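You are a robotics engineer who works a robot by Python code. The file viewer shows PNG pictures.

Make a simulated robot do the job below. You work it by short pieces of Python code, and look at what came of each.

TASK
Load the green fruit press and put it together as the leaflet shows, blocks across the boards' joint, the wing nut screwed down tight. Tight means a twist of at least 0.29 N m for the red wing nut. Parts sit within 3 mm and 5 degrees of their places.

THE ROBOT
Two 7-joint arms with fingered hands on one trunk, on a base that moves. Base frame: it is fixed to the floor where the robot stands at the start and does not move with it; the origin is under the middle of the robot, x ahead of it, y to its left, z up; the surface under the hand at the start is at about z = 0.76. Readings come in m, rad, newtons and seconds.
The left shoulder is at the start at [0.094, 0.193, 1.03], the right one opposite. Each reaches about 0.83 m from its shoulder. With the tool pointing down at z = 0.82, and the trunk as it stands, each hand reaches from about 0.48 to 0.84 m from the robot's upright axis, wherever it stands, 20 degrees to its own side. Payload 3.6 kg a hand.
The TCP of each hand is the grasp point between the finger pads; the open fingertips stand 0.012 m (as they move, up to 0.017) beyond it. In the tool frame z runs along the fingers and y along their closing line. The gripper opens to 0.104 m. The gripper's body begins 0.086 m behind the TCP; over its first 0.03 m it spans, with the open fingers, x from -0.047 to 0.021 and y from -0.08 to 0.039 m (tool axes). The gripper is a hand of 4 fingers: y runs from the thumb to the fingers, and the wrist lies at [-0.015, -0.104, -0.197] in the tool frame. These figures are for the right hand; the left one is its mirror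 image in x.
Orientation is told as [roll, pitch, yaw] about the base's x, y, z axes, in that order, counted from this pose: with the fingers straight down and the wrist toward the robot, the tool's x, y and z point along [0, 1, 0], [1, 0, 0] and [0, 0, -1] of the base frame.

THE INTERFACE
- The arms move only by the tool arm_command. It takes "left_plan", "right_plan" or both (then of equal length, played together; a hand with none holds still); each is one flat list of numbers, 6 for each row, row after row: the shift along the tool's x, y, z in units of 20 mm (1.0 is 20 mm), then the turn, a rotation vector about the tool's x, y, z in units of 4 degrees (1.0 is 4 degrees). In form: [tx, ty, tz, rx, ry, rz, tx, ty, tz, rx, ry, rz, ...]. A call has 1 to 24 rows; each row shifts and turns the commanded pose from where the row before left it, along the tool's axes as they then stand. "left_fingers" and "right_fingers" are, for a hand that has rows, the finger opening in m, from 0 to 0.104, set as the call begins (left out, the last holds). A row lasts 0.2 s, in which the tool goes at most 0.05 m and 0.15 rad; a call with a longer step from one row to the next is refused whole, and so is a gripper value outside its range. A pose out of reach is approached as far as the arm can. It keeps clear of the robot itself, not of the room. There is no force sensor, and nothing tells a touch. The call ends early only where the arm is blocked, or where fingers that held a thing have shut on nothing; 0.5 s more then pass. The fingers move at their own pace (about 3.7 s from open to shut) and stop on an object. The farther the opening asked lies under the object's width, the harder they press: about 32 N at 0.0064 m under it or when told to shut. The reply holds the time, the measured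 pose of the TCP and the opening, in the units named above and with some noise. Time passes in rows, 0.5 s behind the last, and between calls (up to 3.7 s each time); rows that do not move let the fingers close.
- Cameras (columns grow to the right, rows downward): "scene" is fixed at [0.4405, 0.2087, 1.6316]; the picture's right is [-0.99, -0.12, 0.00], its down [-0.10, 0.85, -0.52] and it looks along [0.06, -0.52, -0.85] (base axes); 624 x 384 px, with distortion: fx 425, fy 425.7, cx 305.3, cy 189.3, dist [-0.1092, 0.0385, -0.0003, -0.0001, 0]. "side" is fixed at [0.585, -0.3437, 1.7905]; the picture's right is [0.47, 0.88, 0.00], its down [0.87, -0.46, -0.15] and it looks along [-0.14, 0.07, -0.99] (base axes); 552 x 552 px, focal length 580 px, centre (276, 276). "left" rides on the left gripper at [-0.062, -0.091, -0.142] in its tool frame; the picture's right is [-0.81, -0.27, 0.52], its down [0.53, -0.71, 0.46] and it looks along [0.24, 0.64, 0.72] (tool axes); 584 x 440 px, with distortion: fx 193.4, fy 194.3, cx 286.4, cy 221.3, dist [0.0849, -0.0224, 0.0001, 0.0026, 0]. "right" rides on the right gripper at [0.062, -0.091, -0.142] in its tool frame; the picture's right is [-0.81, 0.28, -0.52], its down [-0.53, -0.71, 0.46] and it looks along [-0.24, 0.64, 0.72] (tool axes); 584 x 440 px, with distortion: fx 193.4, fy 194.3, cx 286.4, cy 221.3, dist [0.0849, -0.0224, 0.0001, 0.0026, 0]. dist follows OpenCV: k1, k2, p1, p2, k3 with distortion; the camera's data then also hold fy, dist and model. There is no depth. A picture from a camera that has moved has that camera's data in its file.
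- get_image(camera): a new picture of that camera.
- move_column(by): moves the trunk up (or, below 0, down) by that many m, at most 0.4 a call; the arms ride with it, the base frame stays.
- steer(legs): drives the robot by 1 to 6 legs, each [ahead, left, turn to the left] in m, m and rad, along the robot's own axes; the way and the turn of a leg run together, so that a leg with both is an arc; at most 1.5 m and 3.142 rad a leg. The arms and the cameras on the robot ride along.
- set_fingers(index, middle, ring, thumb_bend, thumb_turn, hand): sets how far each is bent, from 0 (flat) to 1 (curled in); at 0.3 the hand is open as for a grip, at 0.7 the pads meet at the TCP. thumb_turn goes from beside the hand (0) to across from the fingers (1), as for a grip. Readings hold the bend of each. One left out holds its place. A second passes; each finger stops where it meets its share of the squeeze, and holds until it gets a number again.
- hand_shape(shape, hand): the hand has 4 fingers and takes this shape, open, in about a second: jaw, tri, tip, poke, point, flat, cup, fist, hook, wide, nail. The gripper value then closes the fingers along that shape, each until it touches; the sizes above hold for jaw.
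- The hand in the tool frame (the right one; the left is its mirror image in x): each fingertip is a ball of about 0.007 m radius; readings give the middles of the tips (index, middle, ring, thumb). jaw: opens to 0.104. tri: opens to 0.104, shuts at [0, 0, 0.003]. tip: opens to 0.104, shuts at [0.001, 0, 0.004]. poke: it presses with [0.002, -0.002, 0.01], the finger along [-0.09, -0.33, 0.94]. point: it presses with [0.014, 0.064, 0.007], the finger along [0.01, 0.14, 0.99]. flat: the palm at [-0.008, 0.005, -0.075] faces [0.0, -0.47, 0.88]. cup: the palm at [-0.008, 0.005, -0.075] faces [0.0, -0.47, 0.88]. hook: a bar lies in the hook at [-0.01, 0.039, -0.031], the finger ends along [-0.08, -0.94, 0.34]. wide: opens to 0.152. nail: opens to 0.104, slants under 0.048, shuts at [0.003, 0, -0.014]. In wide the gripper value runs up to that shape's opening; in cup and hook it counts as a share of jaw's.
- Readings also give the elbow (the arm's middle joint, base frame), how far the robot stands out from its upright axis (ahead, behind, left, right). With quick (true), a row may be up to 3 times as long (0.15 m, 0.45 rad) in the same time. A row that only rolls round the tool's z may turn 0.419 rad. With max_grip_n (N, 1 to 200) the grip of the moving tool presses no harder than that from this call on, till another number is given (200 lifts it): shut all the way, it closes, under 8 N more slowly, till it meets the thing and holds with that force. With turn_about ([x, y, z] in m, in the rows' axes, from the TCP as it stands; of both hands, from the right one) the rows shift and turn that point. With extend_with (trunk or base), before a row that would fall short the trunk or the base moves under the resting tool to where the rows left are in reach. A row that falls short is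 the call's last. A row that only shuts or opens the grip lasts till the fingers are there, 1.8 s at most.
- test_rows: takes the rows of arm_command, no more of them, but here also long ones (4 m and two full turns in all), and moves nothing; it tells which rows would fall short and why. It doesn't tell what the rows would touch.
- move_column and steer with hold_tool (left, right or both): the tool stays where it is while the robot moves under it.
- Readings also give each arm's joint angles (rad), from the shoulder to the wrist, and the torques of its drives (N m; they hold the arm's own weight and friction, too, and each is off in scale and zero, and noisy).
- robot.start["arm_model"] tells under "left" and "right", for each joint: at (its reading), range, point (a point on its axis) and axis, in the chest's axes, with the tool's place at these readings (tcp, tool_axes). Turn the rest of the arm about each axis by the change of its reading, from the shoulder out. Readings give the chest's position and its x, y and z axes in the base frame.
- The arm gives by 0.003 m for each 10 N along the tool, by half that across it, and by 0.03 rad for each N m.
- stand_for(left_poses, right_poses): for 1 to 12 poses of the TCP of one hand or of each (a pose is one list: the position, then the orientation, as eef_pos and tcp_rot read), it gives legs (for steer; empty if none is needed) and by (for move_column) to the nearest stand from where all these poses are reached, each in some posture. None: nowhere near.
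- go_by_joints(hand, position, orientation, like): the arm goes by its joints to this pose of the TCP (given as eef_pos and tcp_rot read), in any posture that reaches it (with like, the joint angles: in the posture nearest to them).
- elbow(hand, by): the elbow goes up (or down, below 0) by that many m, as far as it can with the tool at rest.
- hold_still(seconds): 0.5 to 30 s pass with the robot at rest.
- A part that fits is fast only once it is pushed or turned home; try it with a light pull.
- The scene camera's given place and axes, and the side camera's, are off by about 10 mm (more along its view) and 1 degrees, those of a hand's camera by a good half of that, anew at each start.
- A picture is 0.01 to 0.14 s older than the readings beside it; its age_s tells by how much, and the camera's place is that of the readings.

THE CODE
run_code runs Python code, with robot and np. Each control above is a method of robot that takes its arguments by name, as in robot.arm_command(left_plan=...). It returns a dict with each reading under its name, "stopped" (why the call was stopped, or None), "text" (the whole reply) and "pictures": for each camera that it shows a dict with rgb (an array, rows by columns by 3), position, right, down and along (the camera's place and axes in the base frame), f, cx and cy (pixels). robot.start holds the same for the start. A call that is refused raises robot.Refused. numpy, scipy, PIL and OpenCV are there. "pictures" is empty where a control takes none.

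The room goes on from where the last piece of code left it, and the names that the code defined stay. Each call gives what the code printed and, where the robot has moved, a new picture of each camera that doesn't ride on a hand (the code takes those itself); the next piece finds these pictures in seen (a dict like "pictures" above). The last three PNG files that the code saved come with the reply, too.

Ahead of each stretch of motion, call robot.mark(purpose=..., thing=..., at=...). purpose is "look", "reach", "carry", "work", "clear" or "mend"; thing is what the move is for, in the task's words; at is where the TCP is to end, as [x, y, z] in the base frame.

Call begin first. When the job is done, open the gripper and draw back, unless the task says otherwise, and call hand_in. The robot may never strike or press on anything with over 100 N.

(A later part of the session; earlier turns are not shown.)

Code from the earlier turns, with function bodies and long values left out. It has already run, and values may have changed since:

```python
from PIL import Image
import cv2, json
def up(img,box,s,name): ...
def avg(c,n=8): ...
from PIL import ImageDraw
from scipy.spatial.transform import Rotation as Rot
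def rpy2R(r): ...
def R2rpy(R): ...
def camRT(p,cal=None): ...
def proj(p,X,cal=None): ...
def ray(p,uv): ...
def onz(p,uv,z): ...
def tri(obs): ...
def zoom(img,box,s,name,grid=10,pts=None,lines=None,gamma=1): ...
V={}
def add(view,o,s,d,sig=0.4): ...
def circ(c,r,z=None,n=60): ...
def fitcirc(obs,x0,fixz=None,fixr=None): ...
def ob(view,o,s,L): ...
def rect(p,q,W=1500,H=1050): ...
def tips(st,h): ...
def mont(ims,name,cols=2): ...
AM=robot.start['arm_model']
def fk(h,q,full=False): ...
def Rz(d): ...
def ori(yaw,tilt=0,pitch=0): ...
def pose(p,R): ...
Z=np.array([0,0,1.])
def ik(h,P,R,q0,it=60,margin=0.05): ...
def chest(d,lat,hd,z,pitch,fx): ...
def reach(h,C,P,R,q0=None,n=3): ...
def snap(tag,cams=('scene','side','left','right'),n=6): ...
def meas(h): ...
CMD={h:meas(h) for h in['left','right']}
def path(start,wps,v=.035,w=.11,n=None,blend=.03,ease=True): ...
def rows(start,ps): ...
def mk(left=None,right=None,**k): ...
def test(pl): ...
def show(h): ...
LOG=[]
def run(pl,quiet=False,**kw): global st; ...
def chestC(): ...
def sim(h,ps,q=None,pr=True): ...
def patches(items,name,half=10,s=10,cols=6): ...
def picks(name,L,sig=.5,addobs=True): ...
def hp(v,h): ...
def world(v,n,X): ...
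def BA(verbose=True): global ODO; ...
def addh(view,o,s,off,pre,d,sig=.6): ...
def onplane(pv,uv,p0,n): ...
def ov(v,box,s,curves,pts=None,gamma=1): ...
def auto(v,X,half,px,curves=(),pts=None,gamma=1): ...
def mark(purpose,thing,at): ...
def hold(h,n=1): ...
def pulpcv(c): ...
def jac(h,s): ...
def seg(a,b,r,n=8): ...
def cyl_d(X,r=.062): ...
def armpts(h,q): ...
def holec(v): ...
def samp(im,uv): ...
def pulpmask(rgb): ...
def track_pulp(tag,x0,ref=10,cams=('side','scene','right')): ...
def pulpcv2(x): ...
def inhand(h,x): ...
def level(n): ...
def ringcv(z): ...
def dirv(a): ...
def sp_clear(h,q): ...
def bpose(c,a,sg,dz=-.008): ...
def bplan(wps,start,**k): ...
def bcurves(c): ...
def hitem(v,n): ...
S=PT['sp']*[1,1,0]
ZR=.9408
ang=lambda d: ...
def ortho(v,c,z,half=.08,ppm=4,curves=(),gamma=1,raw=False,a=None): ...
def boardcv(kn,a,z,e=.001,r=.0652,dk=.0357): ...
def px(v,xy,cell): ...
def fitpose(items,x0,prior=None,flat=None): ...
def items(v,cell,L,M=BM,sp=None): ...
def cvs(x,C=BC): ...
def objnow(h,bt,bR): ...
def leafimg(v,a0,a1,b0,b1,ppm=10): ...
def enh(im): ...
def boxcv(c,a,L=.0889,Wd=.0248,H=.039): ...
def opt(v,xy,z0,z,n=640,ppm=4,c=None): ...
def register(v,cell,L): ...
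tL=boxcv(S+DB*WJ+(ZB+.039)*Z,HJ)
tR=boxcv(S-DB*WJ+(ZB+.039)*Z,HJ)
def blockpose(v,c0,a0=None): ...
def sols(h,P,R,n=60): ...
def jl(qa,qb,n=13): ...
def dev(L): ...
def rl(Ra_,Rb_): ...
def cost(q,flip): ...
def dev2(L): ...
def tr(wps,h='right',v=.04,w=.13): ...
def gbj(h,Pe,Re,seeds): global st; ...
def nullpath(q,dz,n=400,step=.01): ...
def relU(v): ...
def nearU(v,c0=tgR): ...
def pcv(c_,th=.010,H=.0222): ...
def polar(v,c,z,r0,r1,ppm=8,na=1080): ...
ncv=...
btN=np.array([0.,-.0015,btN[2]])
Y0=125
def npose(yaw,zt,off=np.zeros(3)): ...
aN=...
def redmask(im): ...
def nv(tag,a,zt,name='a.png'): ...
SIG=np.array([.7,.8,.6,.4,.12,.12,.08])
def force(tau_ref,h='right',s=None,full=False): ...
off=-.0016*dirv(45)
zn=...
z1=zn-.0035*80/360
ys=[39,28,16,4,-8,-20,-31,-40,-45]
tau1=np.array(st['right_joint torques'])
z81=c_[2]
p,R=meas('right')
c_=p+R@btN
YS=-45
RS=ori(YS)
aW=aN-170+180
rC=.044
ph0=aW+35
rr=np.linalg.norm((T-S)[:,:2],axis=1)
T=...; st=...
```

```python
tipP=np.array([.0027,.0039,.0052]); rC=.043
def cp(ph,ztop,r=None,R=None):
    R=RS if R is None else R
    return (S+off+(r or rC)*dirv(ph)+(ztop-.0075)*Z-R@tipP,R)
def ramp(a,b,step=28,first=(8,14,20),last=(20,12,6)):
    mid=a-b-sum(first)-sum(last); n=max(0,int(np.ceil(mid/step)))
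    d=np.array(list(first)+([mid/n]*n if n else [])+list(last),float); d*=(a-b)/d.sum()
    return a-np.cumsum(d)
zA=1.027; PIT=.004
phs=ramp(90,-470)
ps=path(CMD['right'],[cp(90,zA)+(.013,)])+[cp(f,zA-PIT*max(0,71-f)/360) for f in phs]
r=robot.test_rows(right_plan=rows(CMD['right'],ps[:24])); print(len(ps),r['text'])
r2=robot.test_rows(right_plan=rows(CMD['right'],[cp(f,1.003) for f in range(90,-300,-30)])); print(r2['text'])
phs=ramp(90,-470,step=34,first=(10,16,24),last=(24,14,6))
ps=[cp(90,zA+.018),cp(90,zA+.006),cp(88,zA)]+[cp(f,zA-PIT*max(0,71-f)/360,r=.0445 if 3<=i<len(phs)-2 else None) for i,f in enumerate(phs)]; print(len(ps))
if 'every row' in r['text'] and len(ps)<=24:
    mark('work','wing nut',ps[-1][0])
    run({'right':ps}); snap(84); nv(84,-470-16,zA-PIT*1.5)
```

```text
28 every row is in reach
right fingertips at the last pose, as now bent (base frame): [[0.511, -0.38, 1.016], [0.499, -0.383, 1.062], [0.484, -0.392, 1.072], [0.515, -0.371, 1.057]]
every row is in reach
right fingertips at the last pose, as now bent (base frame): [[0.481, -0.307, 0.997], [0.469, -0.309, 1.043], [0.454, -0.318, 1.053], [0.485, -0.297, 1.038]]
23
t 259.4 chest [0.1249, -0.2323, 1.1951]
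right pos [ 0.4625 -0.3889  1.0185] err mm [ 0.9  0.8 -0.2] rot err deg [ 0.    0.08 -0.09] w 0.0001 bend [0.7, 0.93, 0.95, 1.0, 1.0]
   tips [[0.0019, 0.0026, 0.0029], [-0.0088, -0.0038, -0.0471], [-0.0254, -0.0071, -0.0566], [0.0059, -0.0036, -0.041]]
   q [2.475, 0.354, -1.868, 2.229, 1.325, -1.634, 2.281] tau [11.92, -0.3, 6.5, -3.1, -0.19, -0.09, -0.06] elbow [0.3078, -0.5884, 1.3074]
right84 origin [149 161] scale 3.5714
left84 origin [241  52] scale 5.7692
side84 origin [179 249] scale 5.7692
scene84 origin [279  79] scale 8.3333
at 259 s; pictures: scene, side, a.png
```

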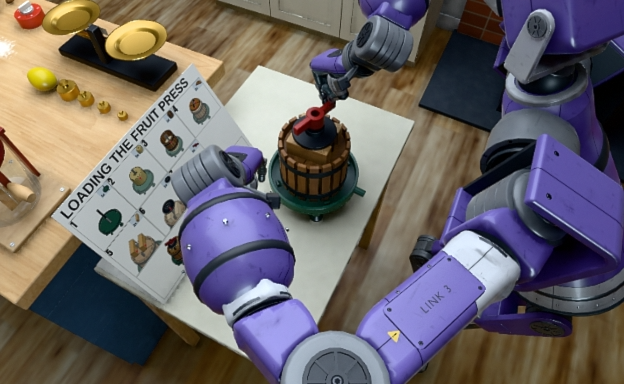

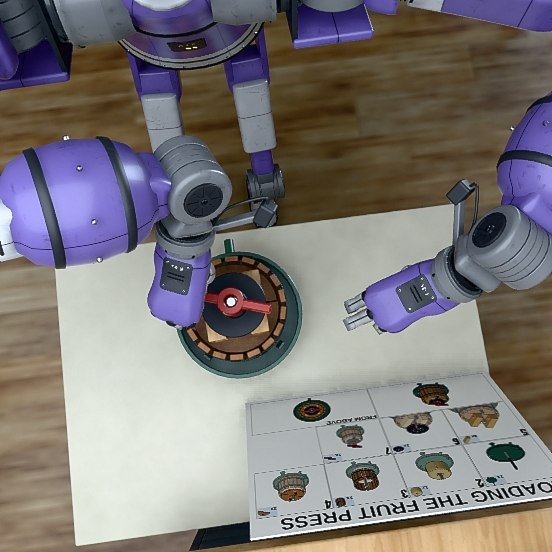

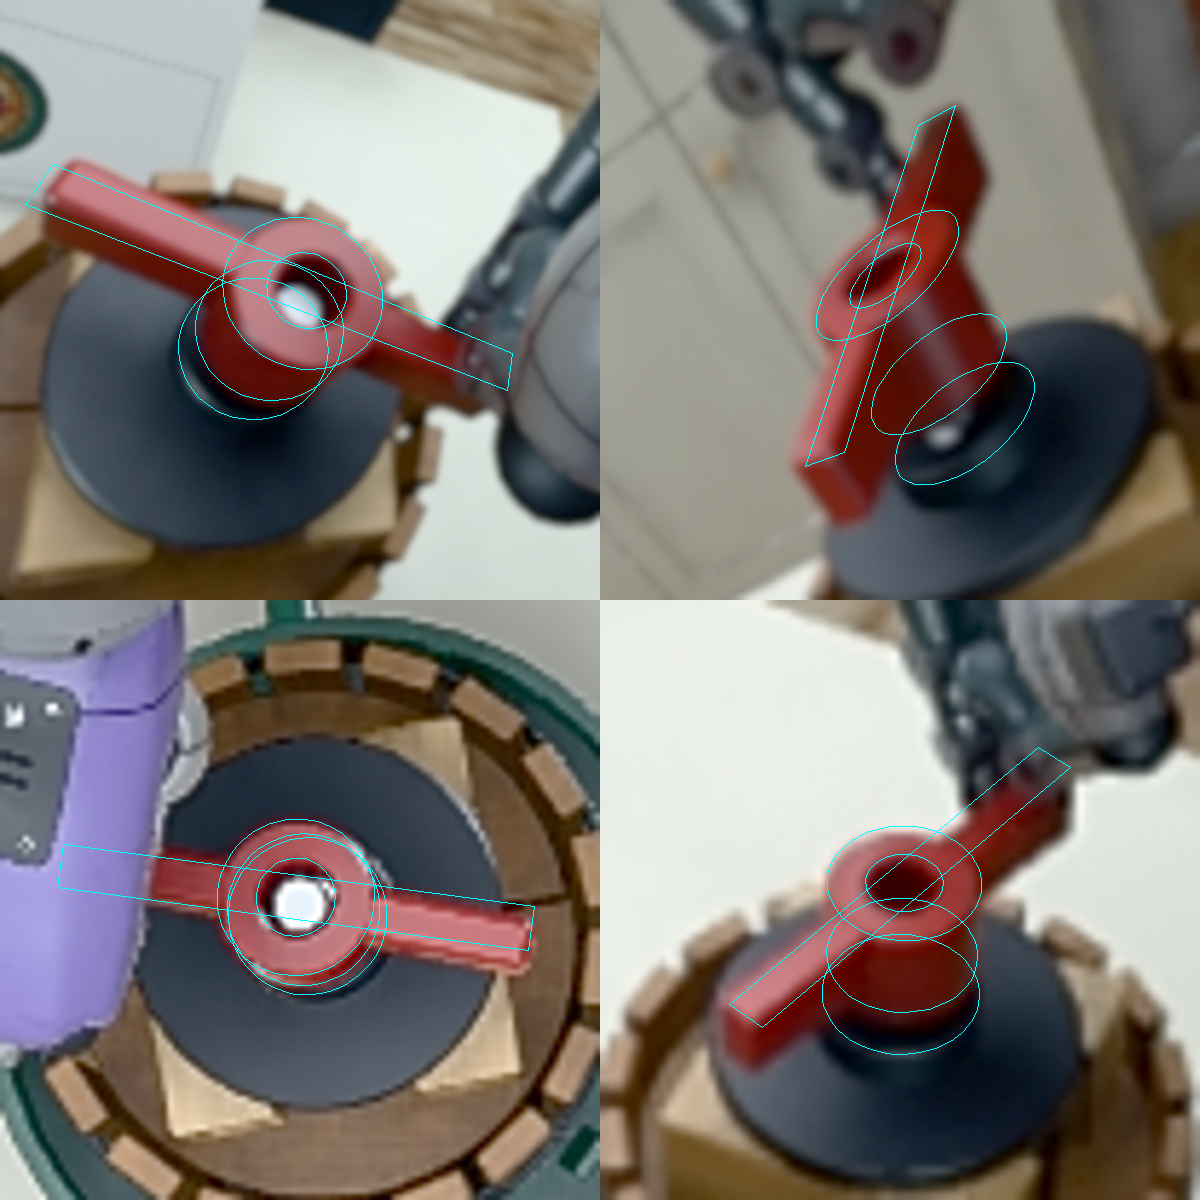

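```python
def unwrap(v,r,z0=.96,z1=1.035,ppm=8,gamma=.55):
    t0=camRT(V[v])[1]; a0=ang(t0-S); a=np.radians(a0+np.linspace(-85,85,400)); z=np.arange(z1*1e3*ppm,z0*1e3*ppm,-1)/ppm/1e3
    X=S+r*np.stack([np.cos(a),np.sin(a),0*a],1)[None]+z[:,None,None]*Z
    uv=proj(V[v],X.reshape(-1,3)).reshape(len(z),400,2).astype(np.float32)-.5
    im=cv2.remap(V[v]['rgb'],uv[...,0],uv[...,1],cv2.INTER_CUBIC)
    I=Image.fromarray((255*(im/255.)**gamma).astype(np.uint8)); d=ImageDraw.Draw(I)
    for zz in range(int(z0*1e3)+5,int(z1*1e3),5):
        y=(z1*1e3-zz)*ppm; d.line([(0,y),(40,y)],fill=(0,255,255)); d.line([(190,y),(210,y)],fill=(0,255,255)); d.text((42,y-5),str(zz),fill=(255,255,0))
    d.text((300,3),v,fill=(255,255,0))
    return I,im,z
mont([unwrap(v,.018)[0] for v in ('left74','left82','left84','scene74','scene82','scene84')],'a.png',3)
```

```text
at 259 s; pictures: a.png
```

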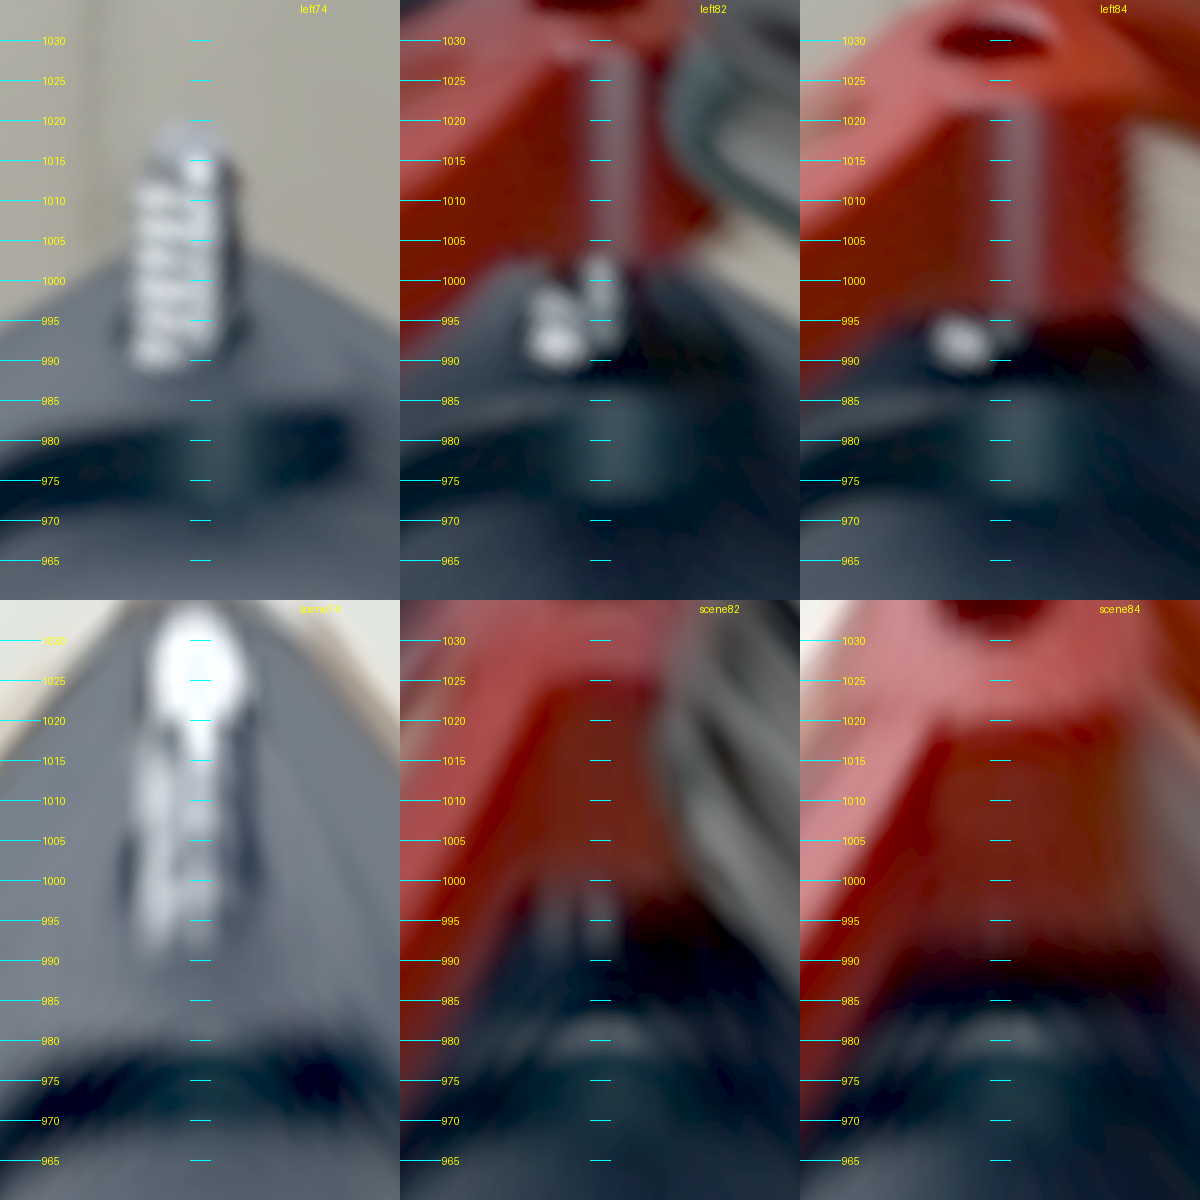

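```python
def zN(f): return zA-PIT*(71-f)/360
PH=-470; PE=PH-510
phs=ramp(PH,PE,step=32,first=(8,16,24),last=(24,16,8))
ps=[cp(f,zN(f),r=.0445 if 3<=i<len(phs)-2 else None) for i,f in enumerate(phs)]; print(len(ps))
mark('work','wing nut',ps[-1][0])
tauR=np.array(st['right_joint torques'])
run({'right':ps}); PH=PE; print(force(tauR))
snap(85); nv(85,PH-20,zN(PH))
mont([unwrap(v,.018)[0] for v in ('left84','left85','scene85','right85')],'b.png',4)
```

```text
19
t 263.5 chest [0.1242, -0.2321, 1.1935]
right pos [ 0.4697 -0.3069  1.0117] err mm [ 0.9  0.1 -1.3] rot err deg [ 0.    0.24 -0.15] w 0.0001 bend [0.71, 0.93, 0.95, 1.0, 1.0]
   tips [[0.0028, -0.0019, 0.0022], [-0.0088, -0.0038, -0.0471], [-0.0254, -0.0071, -0.0566], [0.0059, -0.0036, -0.041]]
   q [2.45, 0.073, -1.81, 2.068, 1.405, -1.674, 2.391] tau [12.53, 2.14, 7.17, -2.96, -0.78, -0.12, 0.06] elbow [0.3537, -0.5152, 1.3066]
[-1.8367 -0.2654 -1.7239]
right85 origin [245 166] scale 4.6154
left85 origin [241  52] scale 5.7692
side85 origin [179 249] scale 5.7692
scene85 origin [279  79] scale 8.3333
at 264 s; pictures: scene, side, a.png, b.png
```

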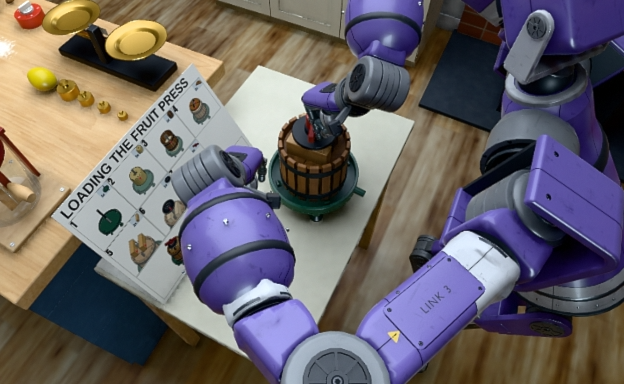

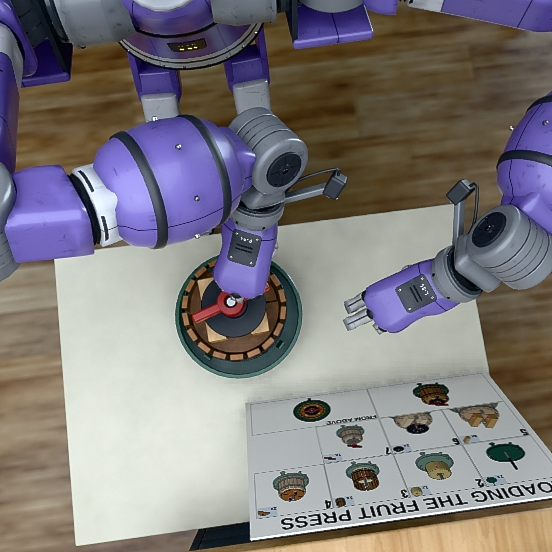

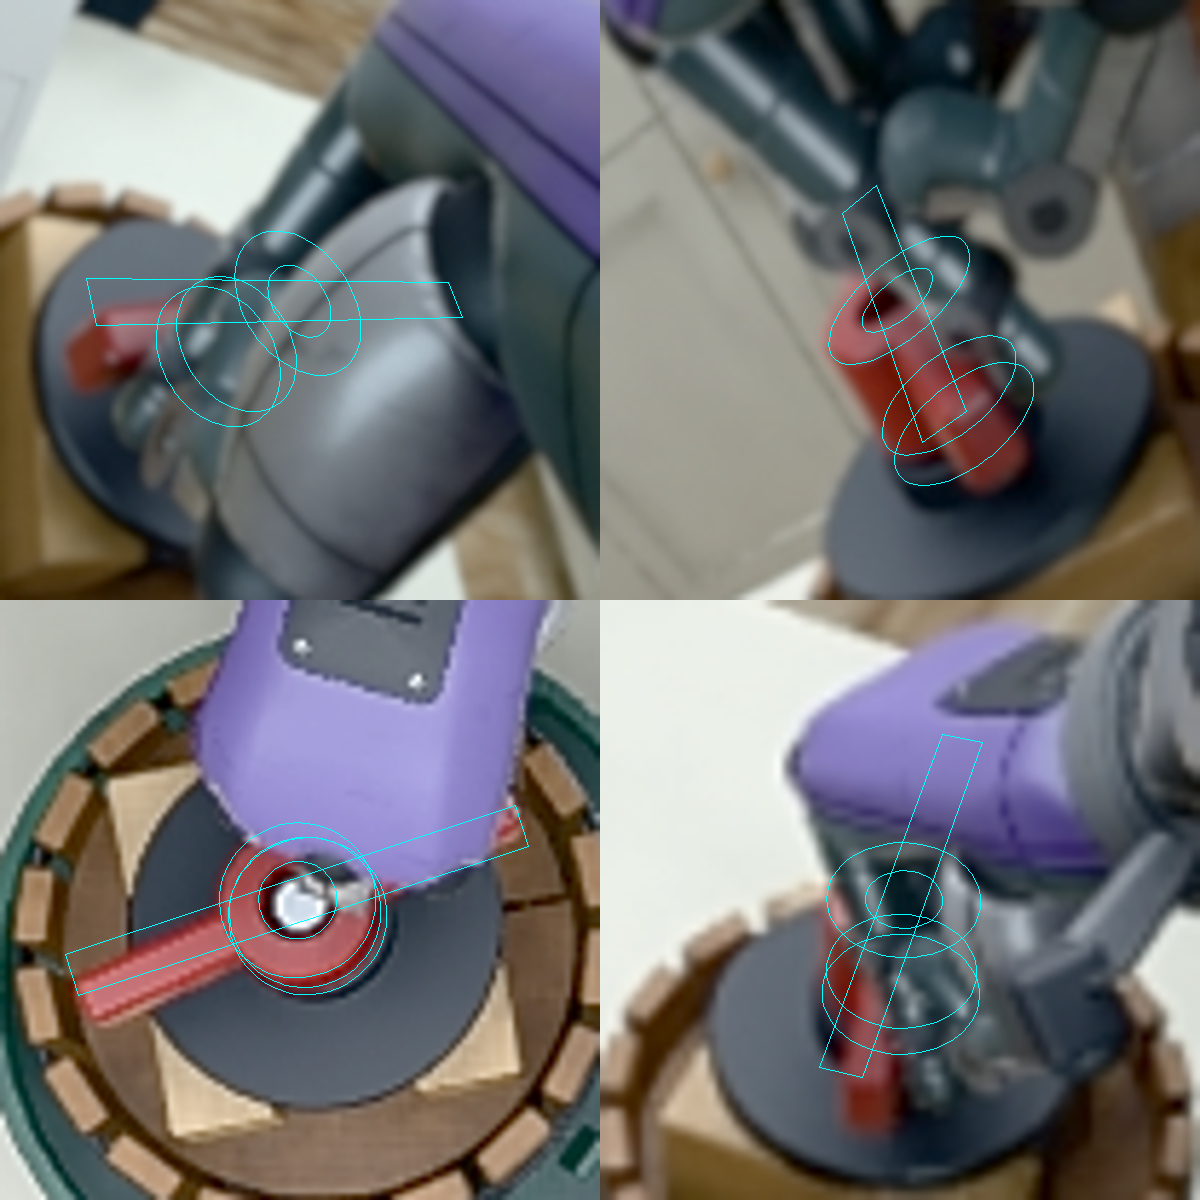

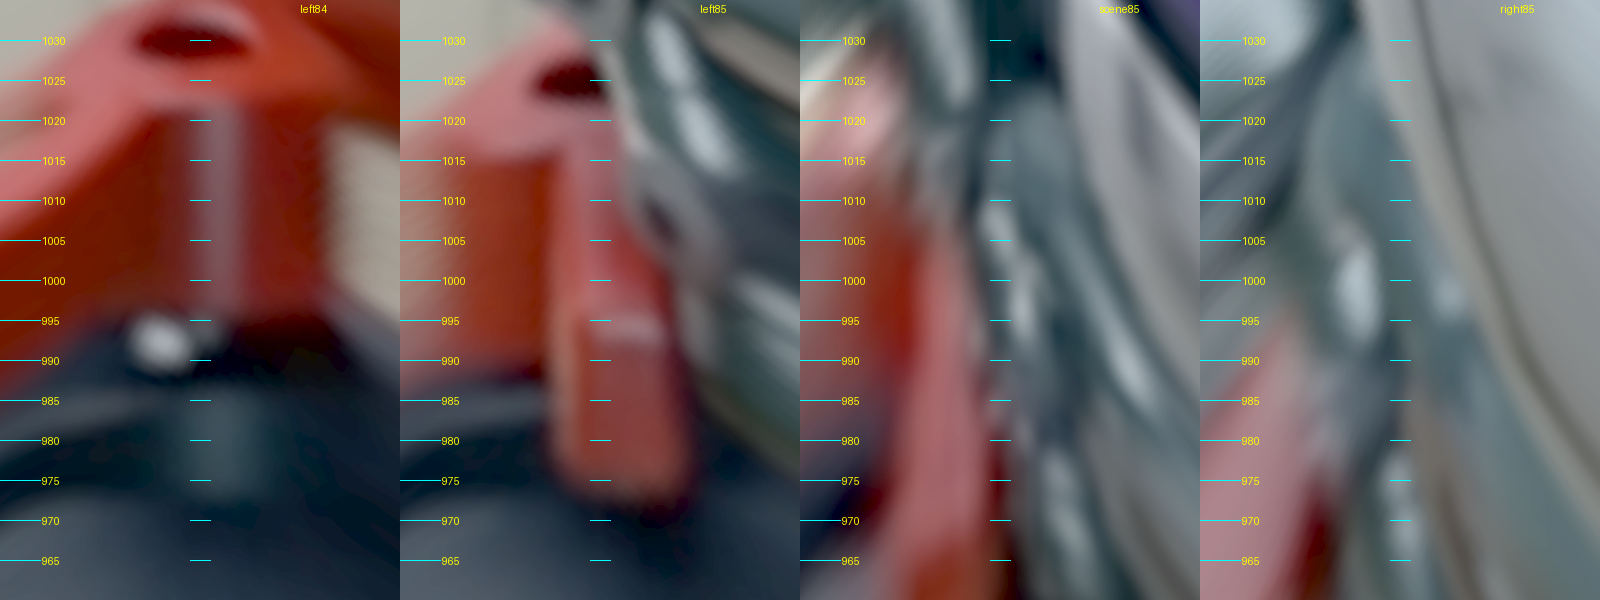

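```python
PE=PH-210
phs=ramp(PH,PE,step=28,first=(8,16,24),last=(22,14,7))
ps=[cp(f,zN(f)) for i,f in enumerate(phs)]
mark('work','wing nut',ps[-1][0])
run({'right':ps}); PH=PE; print(force(tauR))
snap(86); nv(86,PH-20,zN(PH))
mont([unwrap(v,.018)[0] for v in ('left84','left86','scene86','right86')],'b.png',4)
```

```text
t 266.2 chest [0.1243, -0.2321, 1.1938]
right pos [ 0.4623 -0.3894  1.0104] err mm [ 0.7  0.3 -0.3] rot err deg [ 0.    0.08 -0.15] w 0.0001 bend [0.71, 0.93, 0.95, 1.0, 1.0]
   tips [[0.0018, -0.0002, 0.003], [-0.0088, -0.0038, -0.0471], [-0.0254, -0.0071, -0.0566], [0.0059, -0.0036, -0.041]]
   q [2.473, 0.346, -1.894, 2.229, 1.309, -1.616, 2.295] tau [12.64, -0.41, 6.8, -3.12, -0.21, -0.17, -0.04] elbow [0.3096, -0.5911, 1.3028]
[ 0.562  -0.1579 -1.7303]
right86 origin [147 153] scale 3.4091
left86 origin [241  52] scale 5.7692
side86 origin [179 249] scale 5.7692
scene86 origin [279  79] scale 8.3333
at 266 s; pictures: scene, side, a.png, b.png
```

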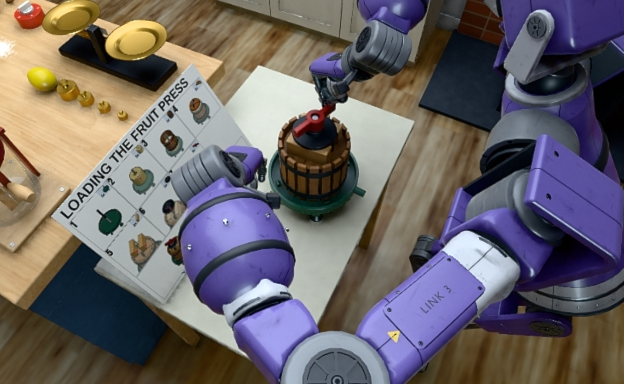

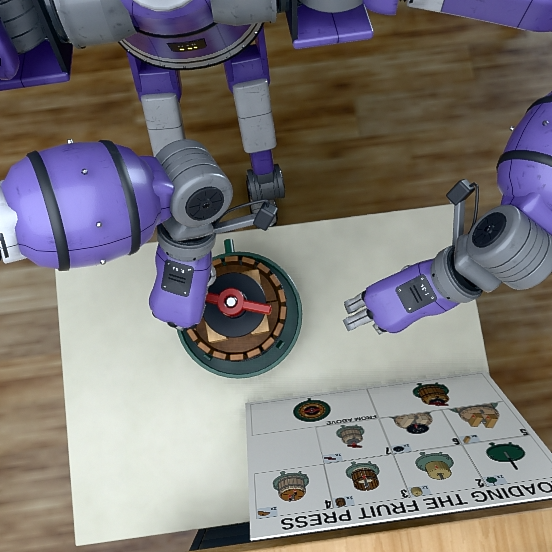

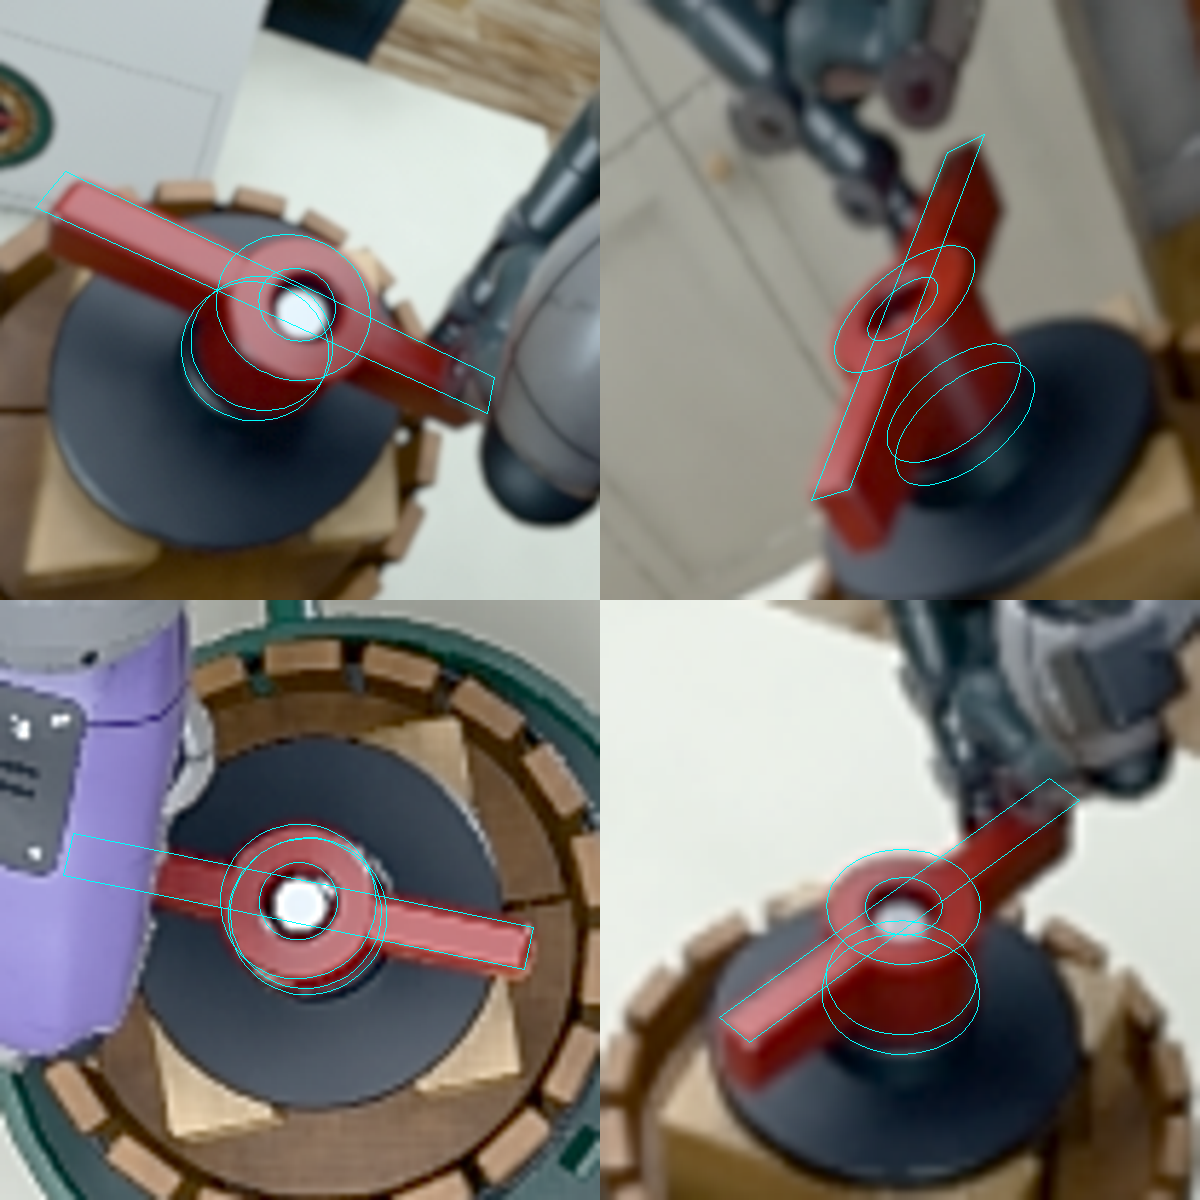

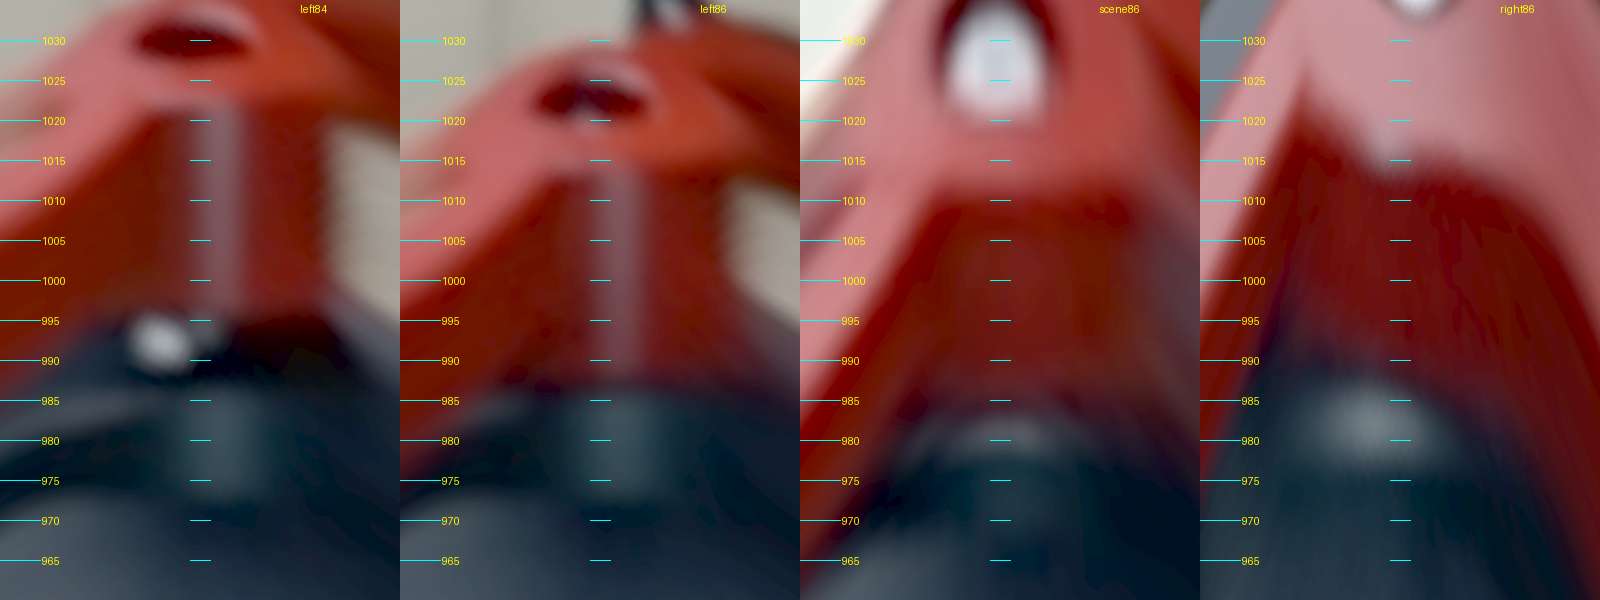

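```python
def frames(h,q):
    m=AM[h]; R=np.eye(3); t=np.zeros(3); out=[]
    for i in range(7):
        a=np.array(m['axis'][i]);p=np.array(m['point'][i]); P=R@p+t; A=R@a
        Ri=Rot.from_rotvec(a/np.linalg.norm(a)*(q[i]-m['at'][i])).as_matrix(); t=t+R@(p-Ri@p); R=R@Ri
        out.append((P,A,R))
    return out
def greg(s,h='right'):
    F=frames(h,s[h+'_joint angles']); up=np.array(s['chest axes'])[:,2]; Y=np.zeros((7,28))
    for i in range(7):
        v=np.cross(up,F[i][1])
        for k in range(i,7): Y[i,3*k:3*k+3]=v@F[k][2]
        Y[i,21+i]=1
    return Y
D=[];seen_=set()
for s,_ in LOG:
    t=s['t']; key=tuple(np.round(s['right_joint angles'],2))
    if key in seen_: continue
    if (165<t<187 or 191<t<244 or t>250.5): seen_.add(key); D.append(s)
Y=np.concatenate([greg(s)/SIG[:,None] for s in D]); y=np.concatenate([np.array(s['right_joint torques'])/SIG for s in D])
th=np.linalg.solve(Y.T@Y+1e-2*np.eye(28),Y.T@y)
res_=np.array([np.array(s['right_joint torques'])-greg(s)@th for s in D]); print(len(D),res_.std(0).round(2),th[21:].round(2))
SG=res_.std(0)
def tipforce(s=None,tau=None):
    s=st if s is None else s
    J=jac('right',s); dt=(np.array(s['right_joint torques']) if tau is None else tau)-greg(s)@th
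    A=J[:3].T/SG[:,None]; return np.linalg.lstsq(A,dt/SG,rcond=None)[0]   # force exerted by the hand
FF=np.array([tipforce(s) for s in D]); print(FF.std(0).round(2)); print(FF[-5:].round(2))
for k in range(3):
    r=robot.get_image(camera='side'); print(r.get('t'),r.get('right_joint torques'))
def wingang(v,z,a0):
    best=[]
    a=np.arange(a0-40,a0+40,.25); rr=np.arange(.028,.05,.001)
    X=(S+z*Z)[None,None]+rr[:,None,None]*np.stack([np.cos(np.radians(a)),np.sin(np.radians(a)),0*a],1)[None]
    uv=proj(V[v],X.reshape(-1,3)).reshape(len(rr),len(a),2).astype(np.float32)-.5
    M=redmask(cv2.remap(V[v]['rgb'],uv[...,0],uv[...,1],cv2.INTER_LINEAR)).mean(0); M=np.clip(M-.2,0,None)
    return (M*a).sum()/max(M.sum(),1e-9),M.sum()*.25/.8
print(wingang('side86',1.01,PH-20+180),wingang('side85',1.012,80+180))
```

```text
33 [0.46 0.45 0.46 0.33 0.13 0.09 0.06] [-0.52 -0.21  1.45 -1.03  0.12  0.07 -0.02]
[0.56 0.34 0.95]
[[ 0.28 -0.68 -0.27]
 [-0.36 -0.48  1.34]
 [-0.45  0.49 -0.73]
 [ 1.35  0.89  0.5 ]
 [-0.9   0.67  1.02]]
None None
None None
None None
(np.float64(-1031.1822325028502), np.float64(21.349526515151513)) (np.float64(267.7040007194837), np.float64(21.84857954545454))
at 266 s; pictures: none, as the robot has not moved
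```

```python
HIST=[]
def status(tag=87):
    snap(tag,cams=('side',),n=2)
    T=tips(st,'right')[0]; F=tipforce(); r_=T-S-off; tq=-(r_[0]*F[1]-r_[1]*F[0])
    wa,wd=wingang('side%d'%tag,1.008,PH-20+180)
    HIST.append((PH,wa-180,tq)); print('PH',round(PH,1),'wing %.1f (%.0f)'%(wa-180,wd),'tip ang %.1f r %.1f z %.4f'%(ang(r_),1e3*np.linalg.norm(r_[:2]),T[2]),'F',F.round(1),'torque %.2f'%tq,'tip',st['right_fingertips'][0],st['stopped'])
    return tq
def step(d,n=2):
    global PH
    run({'right':[cp(PH-d*(i+1)/n,max(1.011,zN(PH))) for i in range(n)]},quiet=True); PH-=d
mark('work','wing nut',cp(PH-90,1.012)[0])
for k in range(8):
    step(12)
    if status()>.13 or st['stopped']: break
```

```text
PH -1202 wing -1220.4 (21) tip ang -126.5 r 41.6 z 1.0070 F [-1.7  0.3  1.5] torque 0.06 tip [0.0016, 0.001, 0.0027] None
PH -1214 wing -1230.9 (20) tip ang -134.5 r 41.4 z 1.0052 F [-2.1  0.9 -0.9] torque 0.09 tip [0.0025, 0.0021, 0.0035] None
PH -1226 wing -1238.3 (19) tip ang -145.0 r 42.5 z 1.0064 F [-5.1  5.6  0.1] torque 0.32 tip [0.0026, 0.0029, 0.0039] None
at 269 s; pictures: scene, side
```

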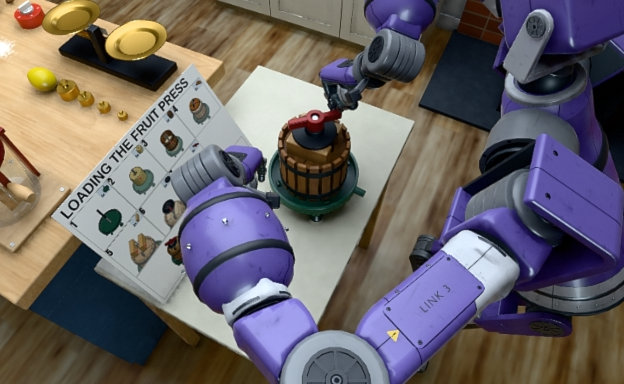

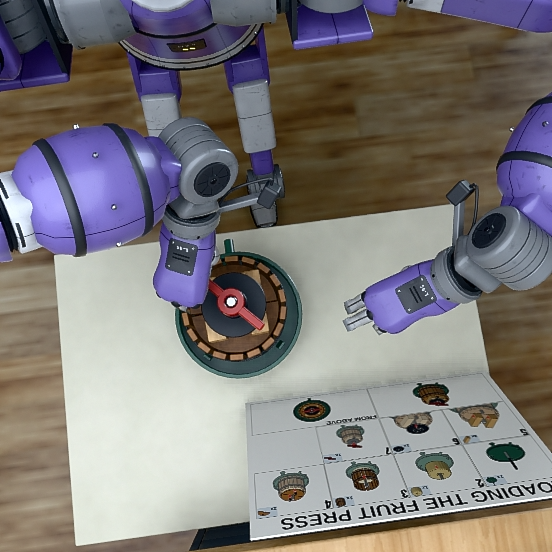

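```python
mark('work','wing nut',cp(PH-8,1.012)[0])
for k in range(3):
    step(4.5,1)
    if status(88)>.45 or st['stopped']: break
show('right'); snap(88); nv(88,HIST[-1][1],1.011)
```

```text
PH -1230.5 wing -1240.4 (19) tip ang -145.7 r 41.6 z 1.0050 F [-6.8  7.1  1.3] torque 0.41 tip [0.002, 0.0041, 0.0044] None
PH -1235.0 wing -1242.2 (18) tip ang -148.1 r 43.1 z 1.0063 F [-7.8  9.6  1.6] torque 0.53 tip [0.001, 0.0052, 0.0039] None
right pos [ 0.44   -0.37    1.0102] err mm [ 2.7 -2.5 -0. ] rot err deg [-0.08  0.08 -0.38] w 0.0001 bend [0.67, 0.93, 0.95, 1.0, 1.0]
   tips [[0.001, 0.0052, 0.0039], [-0.0088, -0.0038, -0.0471], [-0.0254, -0.0071, -0.0566], [0.0059, -0.0036, -0.041]]
   q [2.471, 0.288, -1.855, 2.285, 1.351, -1.667, 2.403] tau [10.75, -2.11, 8.47, 0.08, 0.82, 1.69, -0.12] elbow [0.321, -0.5759, 1.306]
right88 origin [171 136] scale 3.8462
left88 origin [241  52] scale 5.7692
side88 origin [179 249] scale 5.7692
scene88 origin [279  79] scale 8.3333
at 270 s; pictures: scene, side, a.png
```

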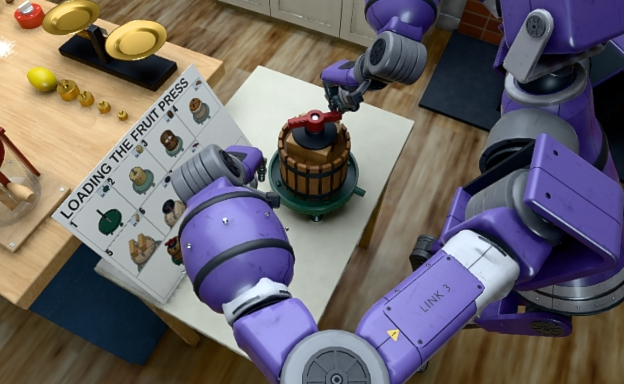

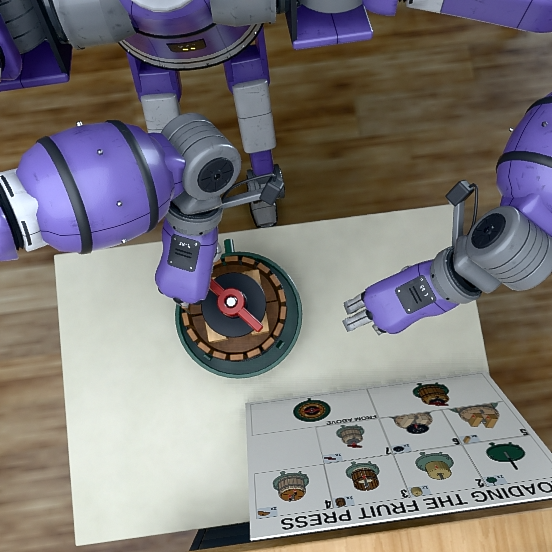

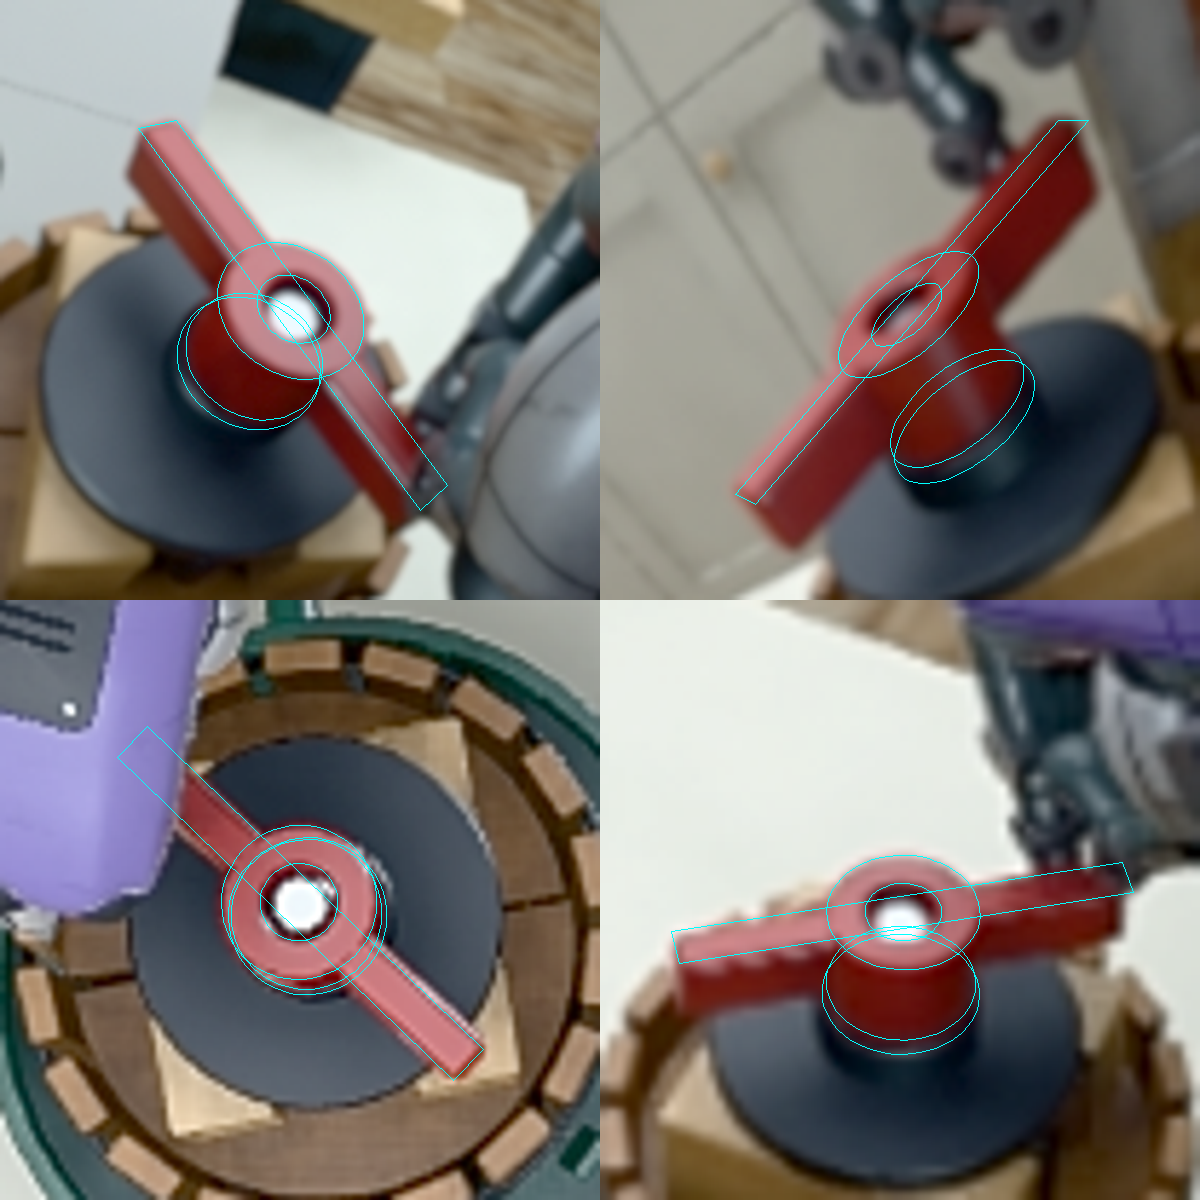

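```python
fin=(np.array([.47,-.55,1.04]),ori(-20))
mark('clear','wing nut',fin[0])
b=cp(PH+18,1.011)
a=[cp(PH+6,1.011),cp(PH+14,1.011)]
a+=path(a[-1],[(b[0]+.03*Z+.01*dirv(PH+40),RS,.018),fin])
pl={'right':a}; r=test(pl)
if 'every row' in r['text']:
    run(pl)
    st=robot.hand_shape(shape='jaw',hand='right'); show('right')
    snap(89)
    print(wingang('side88',1.008,PH-20+180),wingang('side89',1.008,PH-20+180))
    cv=tL[:1]+tR[:1]+[circ(S,.0456,.969),circ(S,.079,ZR),circ(S,.068,ZR)]
    mont([ortho('side74',S,.962,.09,3.4,cv,gamma=.8),ortho('side89',S,.962,.09,3.4,cv,gamma=.8),auto('scene89',S+.92*Z,.14,612,[],None,.8),auto('left89',S+.92*Z,.14,612,[],None,.7)],'a.png')
```

```text
10 rows: every row is in reach
right fingertips at the last pose, as now bent (base frame): [[0.476, -0.55, 1.035], [0.464, -0.556, 1.086], [0.456, -0.57, 1.095], [0.47, -0.542, 1.08]]
t 272.6 chest [0.1251, -0.2332, 1.1937]
right pos [ 0.4697 -0.5496  1.0388] err mm [-0.3  0.4 -1.2] rot err deg [-0.19 -0.36  0.  ] w 0.0001 bend [0.71, 0.93, 0.95, 1.0, 1.0]
   tips [[0.0032, -0.0004, 0.0032], [-0.0088, -0.0038, -0.0471], [-0.0254, -0.0071, -0.0566], [0.0059, -0.0036, -0.041]]
   q [2.539, 1.03, -1.965, 2.25, 1.164, -1.227, 1.311] tau [11.59, -4.02, 7.33, -2.33, -0.48, 0.18, 0.01] elbow [0.1474, -0.7124, 1.2646]
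right pos [ 0.4697 -0.5493  1.0389] err mm [-0.3  0.7 -1.1] rot err deg [-0.15 -0.25 -0.11] w 0.0949 bend [0.32, 0.34, 0.36, 0.33, 0.98]
   tips [[0.0059, 0.0564, 0.0035], [-0.0104, 0.0526, 0.0055], [-0.0264, 0.0509, 0.0021], [-0.0002, -0.0568, 0.0021]]
   q [2.539, 1.028, -1.965, 2.25, 1.164, -1.229, 1.312] tau [11.43, -4.07, 7.46, -2.62, -0.6, 0.28, -0.08] elbow [0.1474, -0.7124, 1.2646]
(np.float64(-1062.1827676037374), np.float64(18.284469696969694)) (np.float64(-1061.7976632103873), np.float64(18.685795454545453))
scene89 origin [249  80] scale 4.7077
left89 origin [236  72] scale 3.6867
at 274 s; pictures: scene, side, a.png
```

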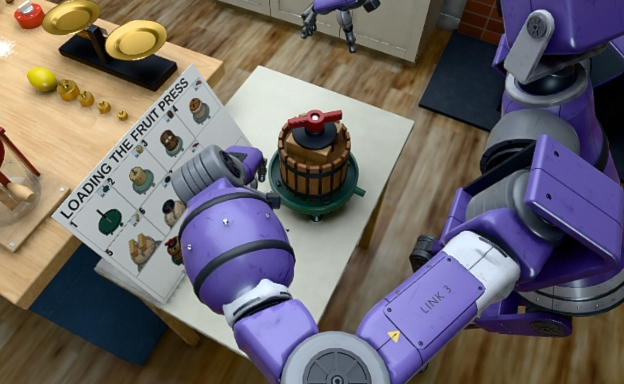

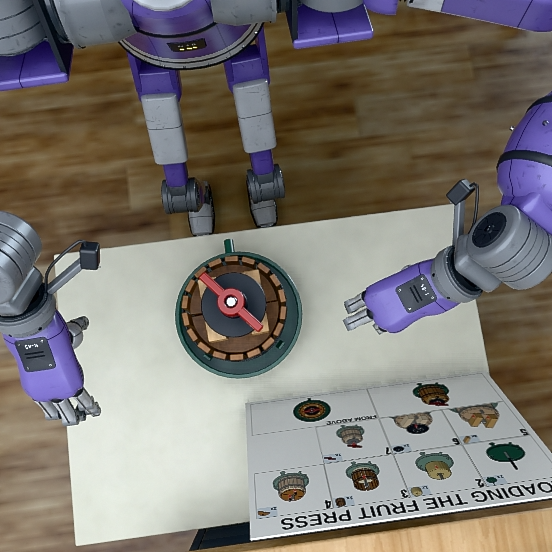

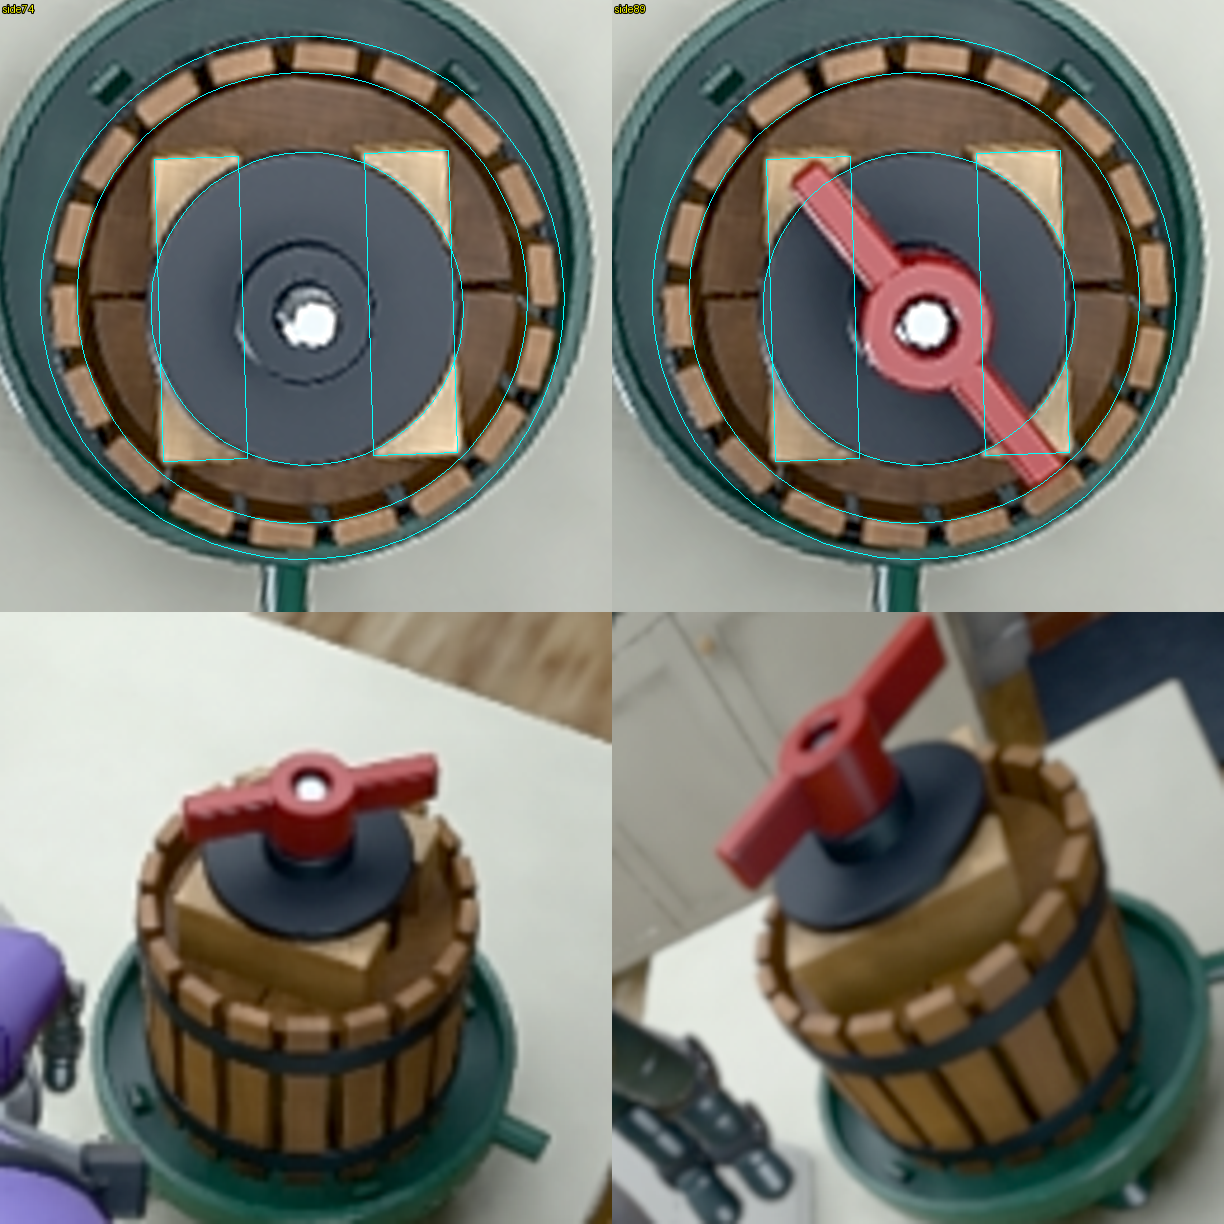

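```python
P0=robot.start['pictures']
mont([Image.fromarray(np.asarray(x).astype(np.uint8)) for x in (P0['side']['rgb'],V['side89']['rgb'],P0['scene']['rgb'],V['scene89']['rgb'])],'a.png')
for h in ('left','right'): print(h,st[h+'_width'],np.linalg.norm((tips(st,h)-S)[:,:2],axis=1).min())
```

```text
left 0.0591 0.16604748137211417
right 0.0949 0.19250248508299309
at 274 s; pictures: a.png
```

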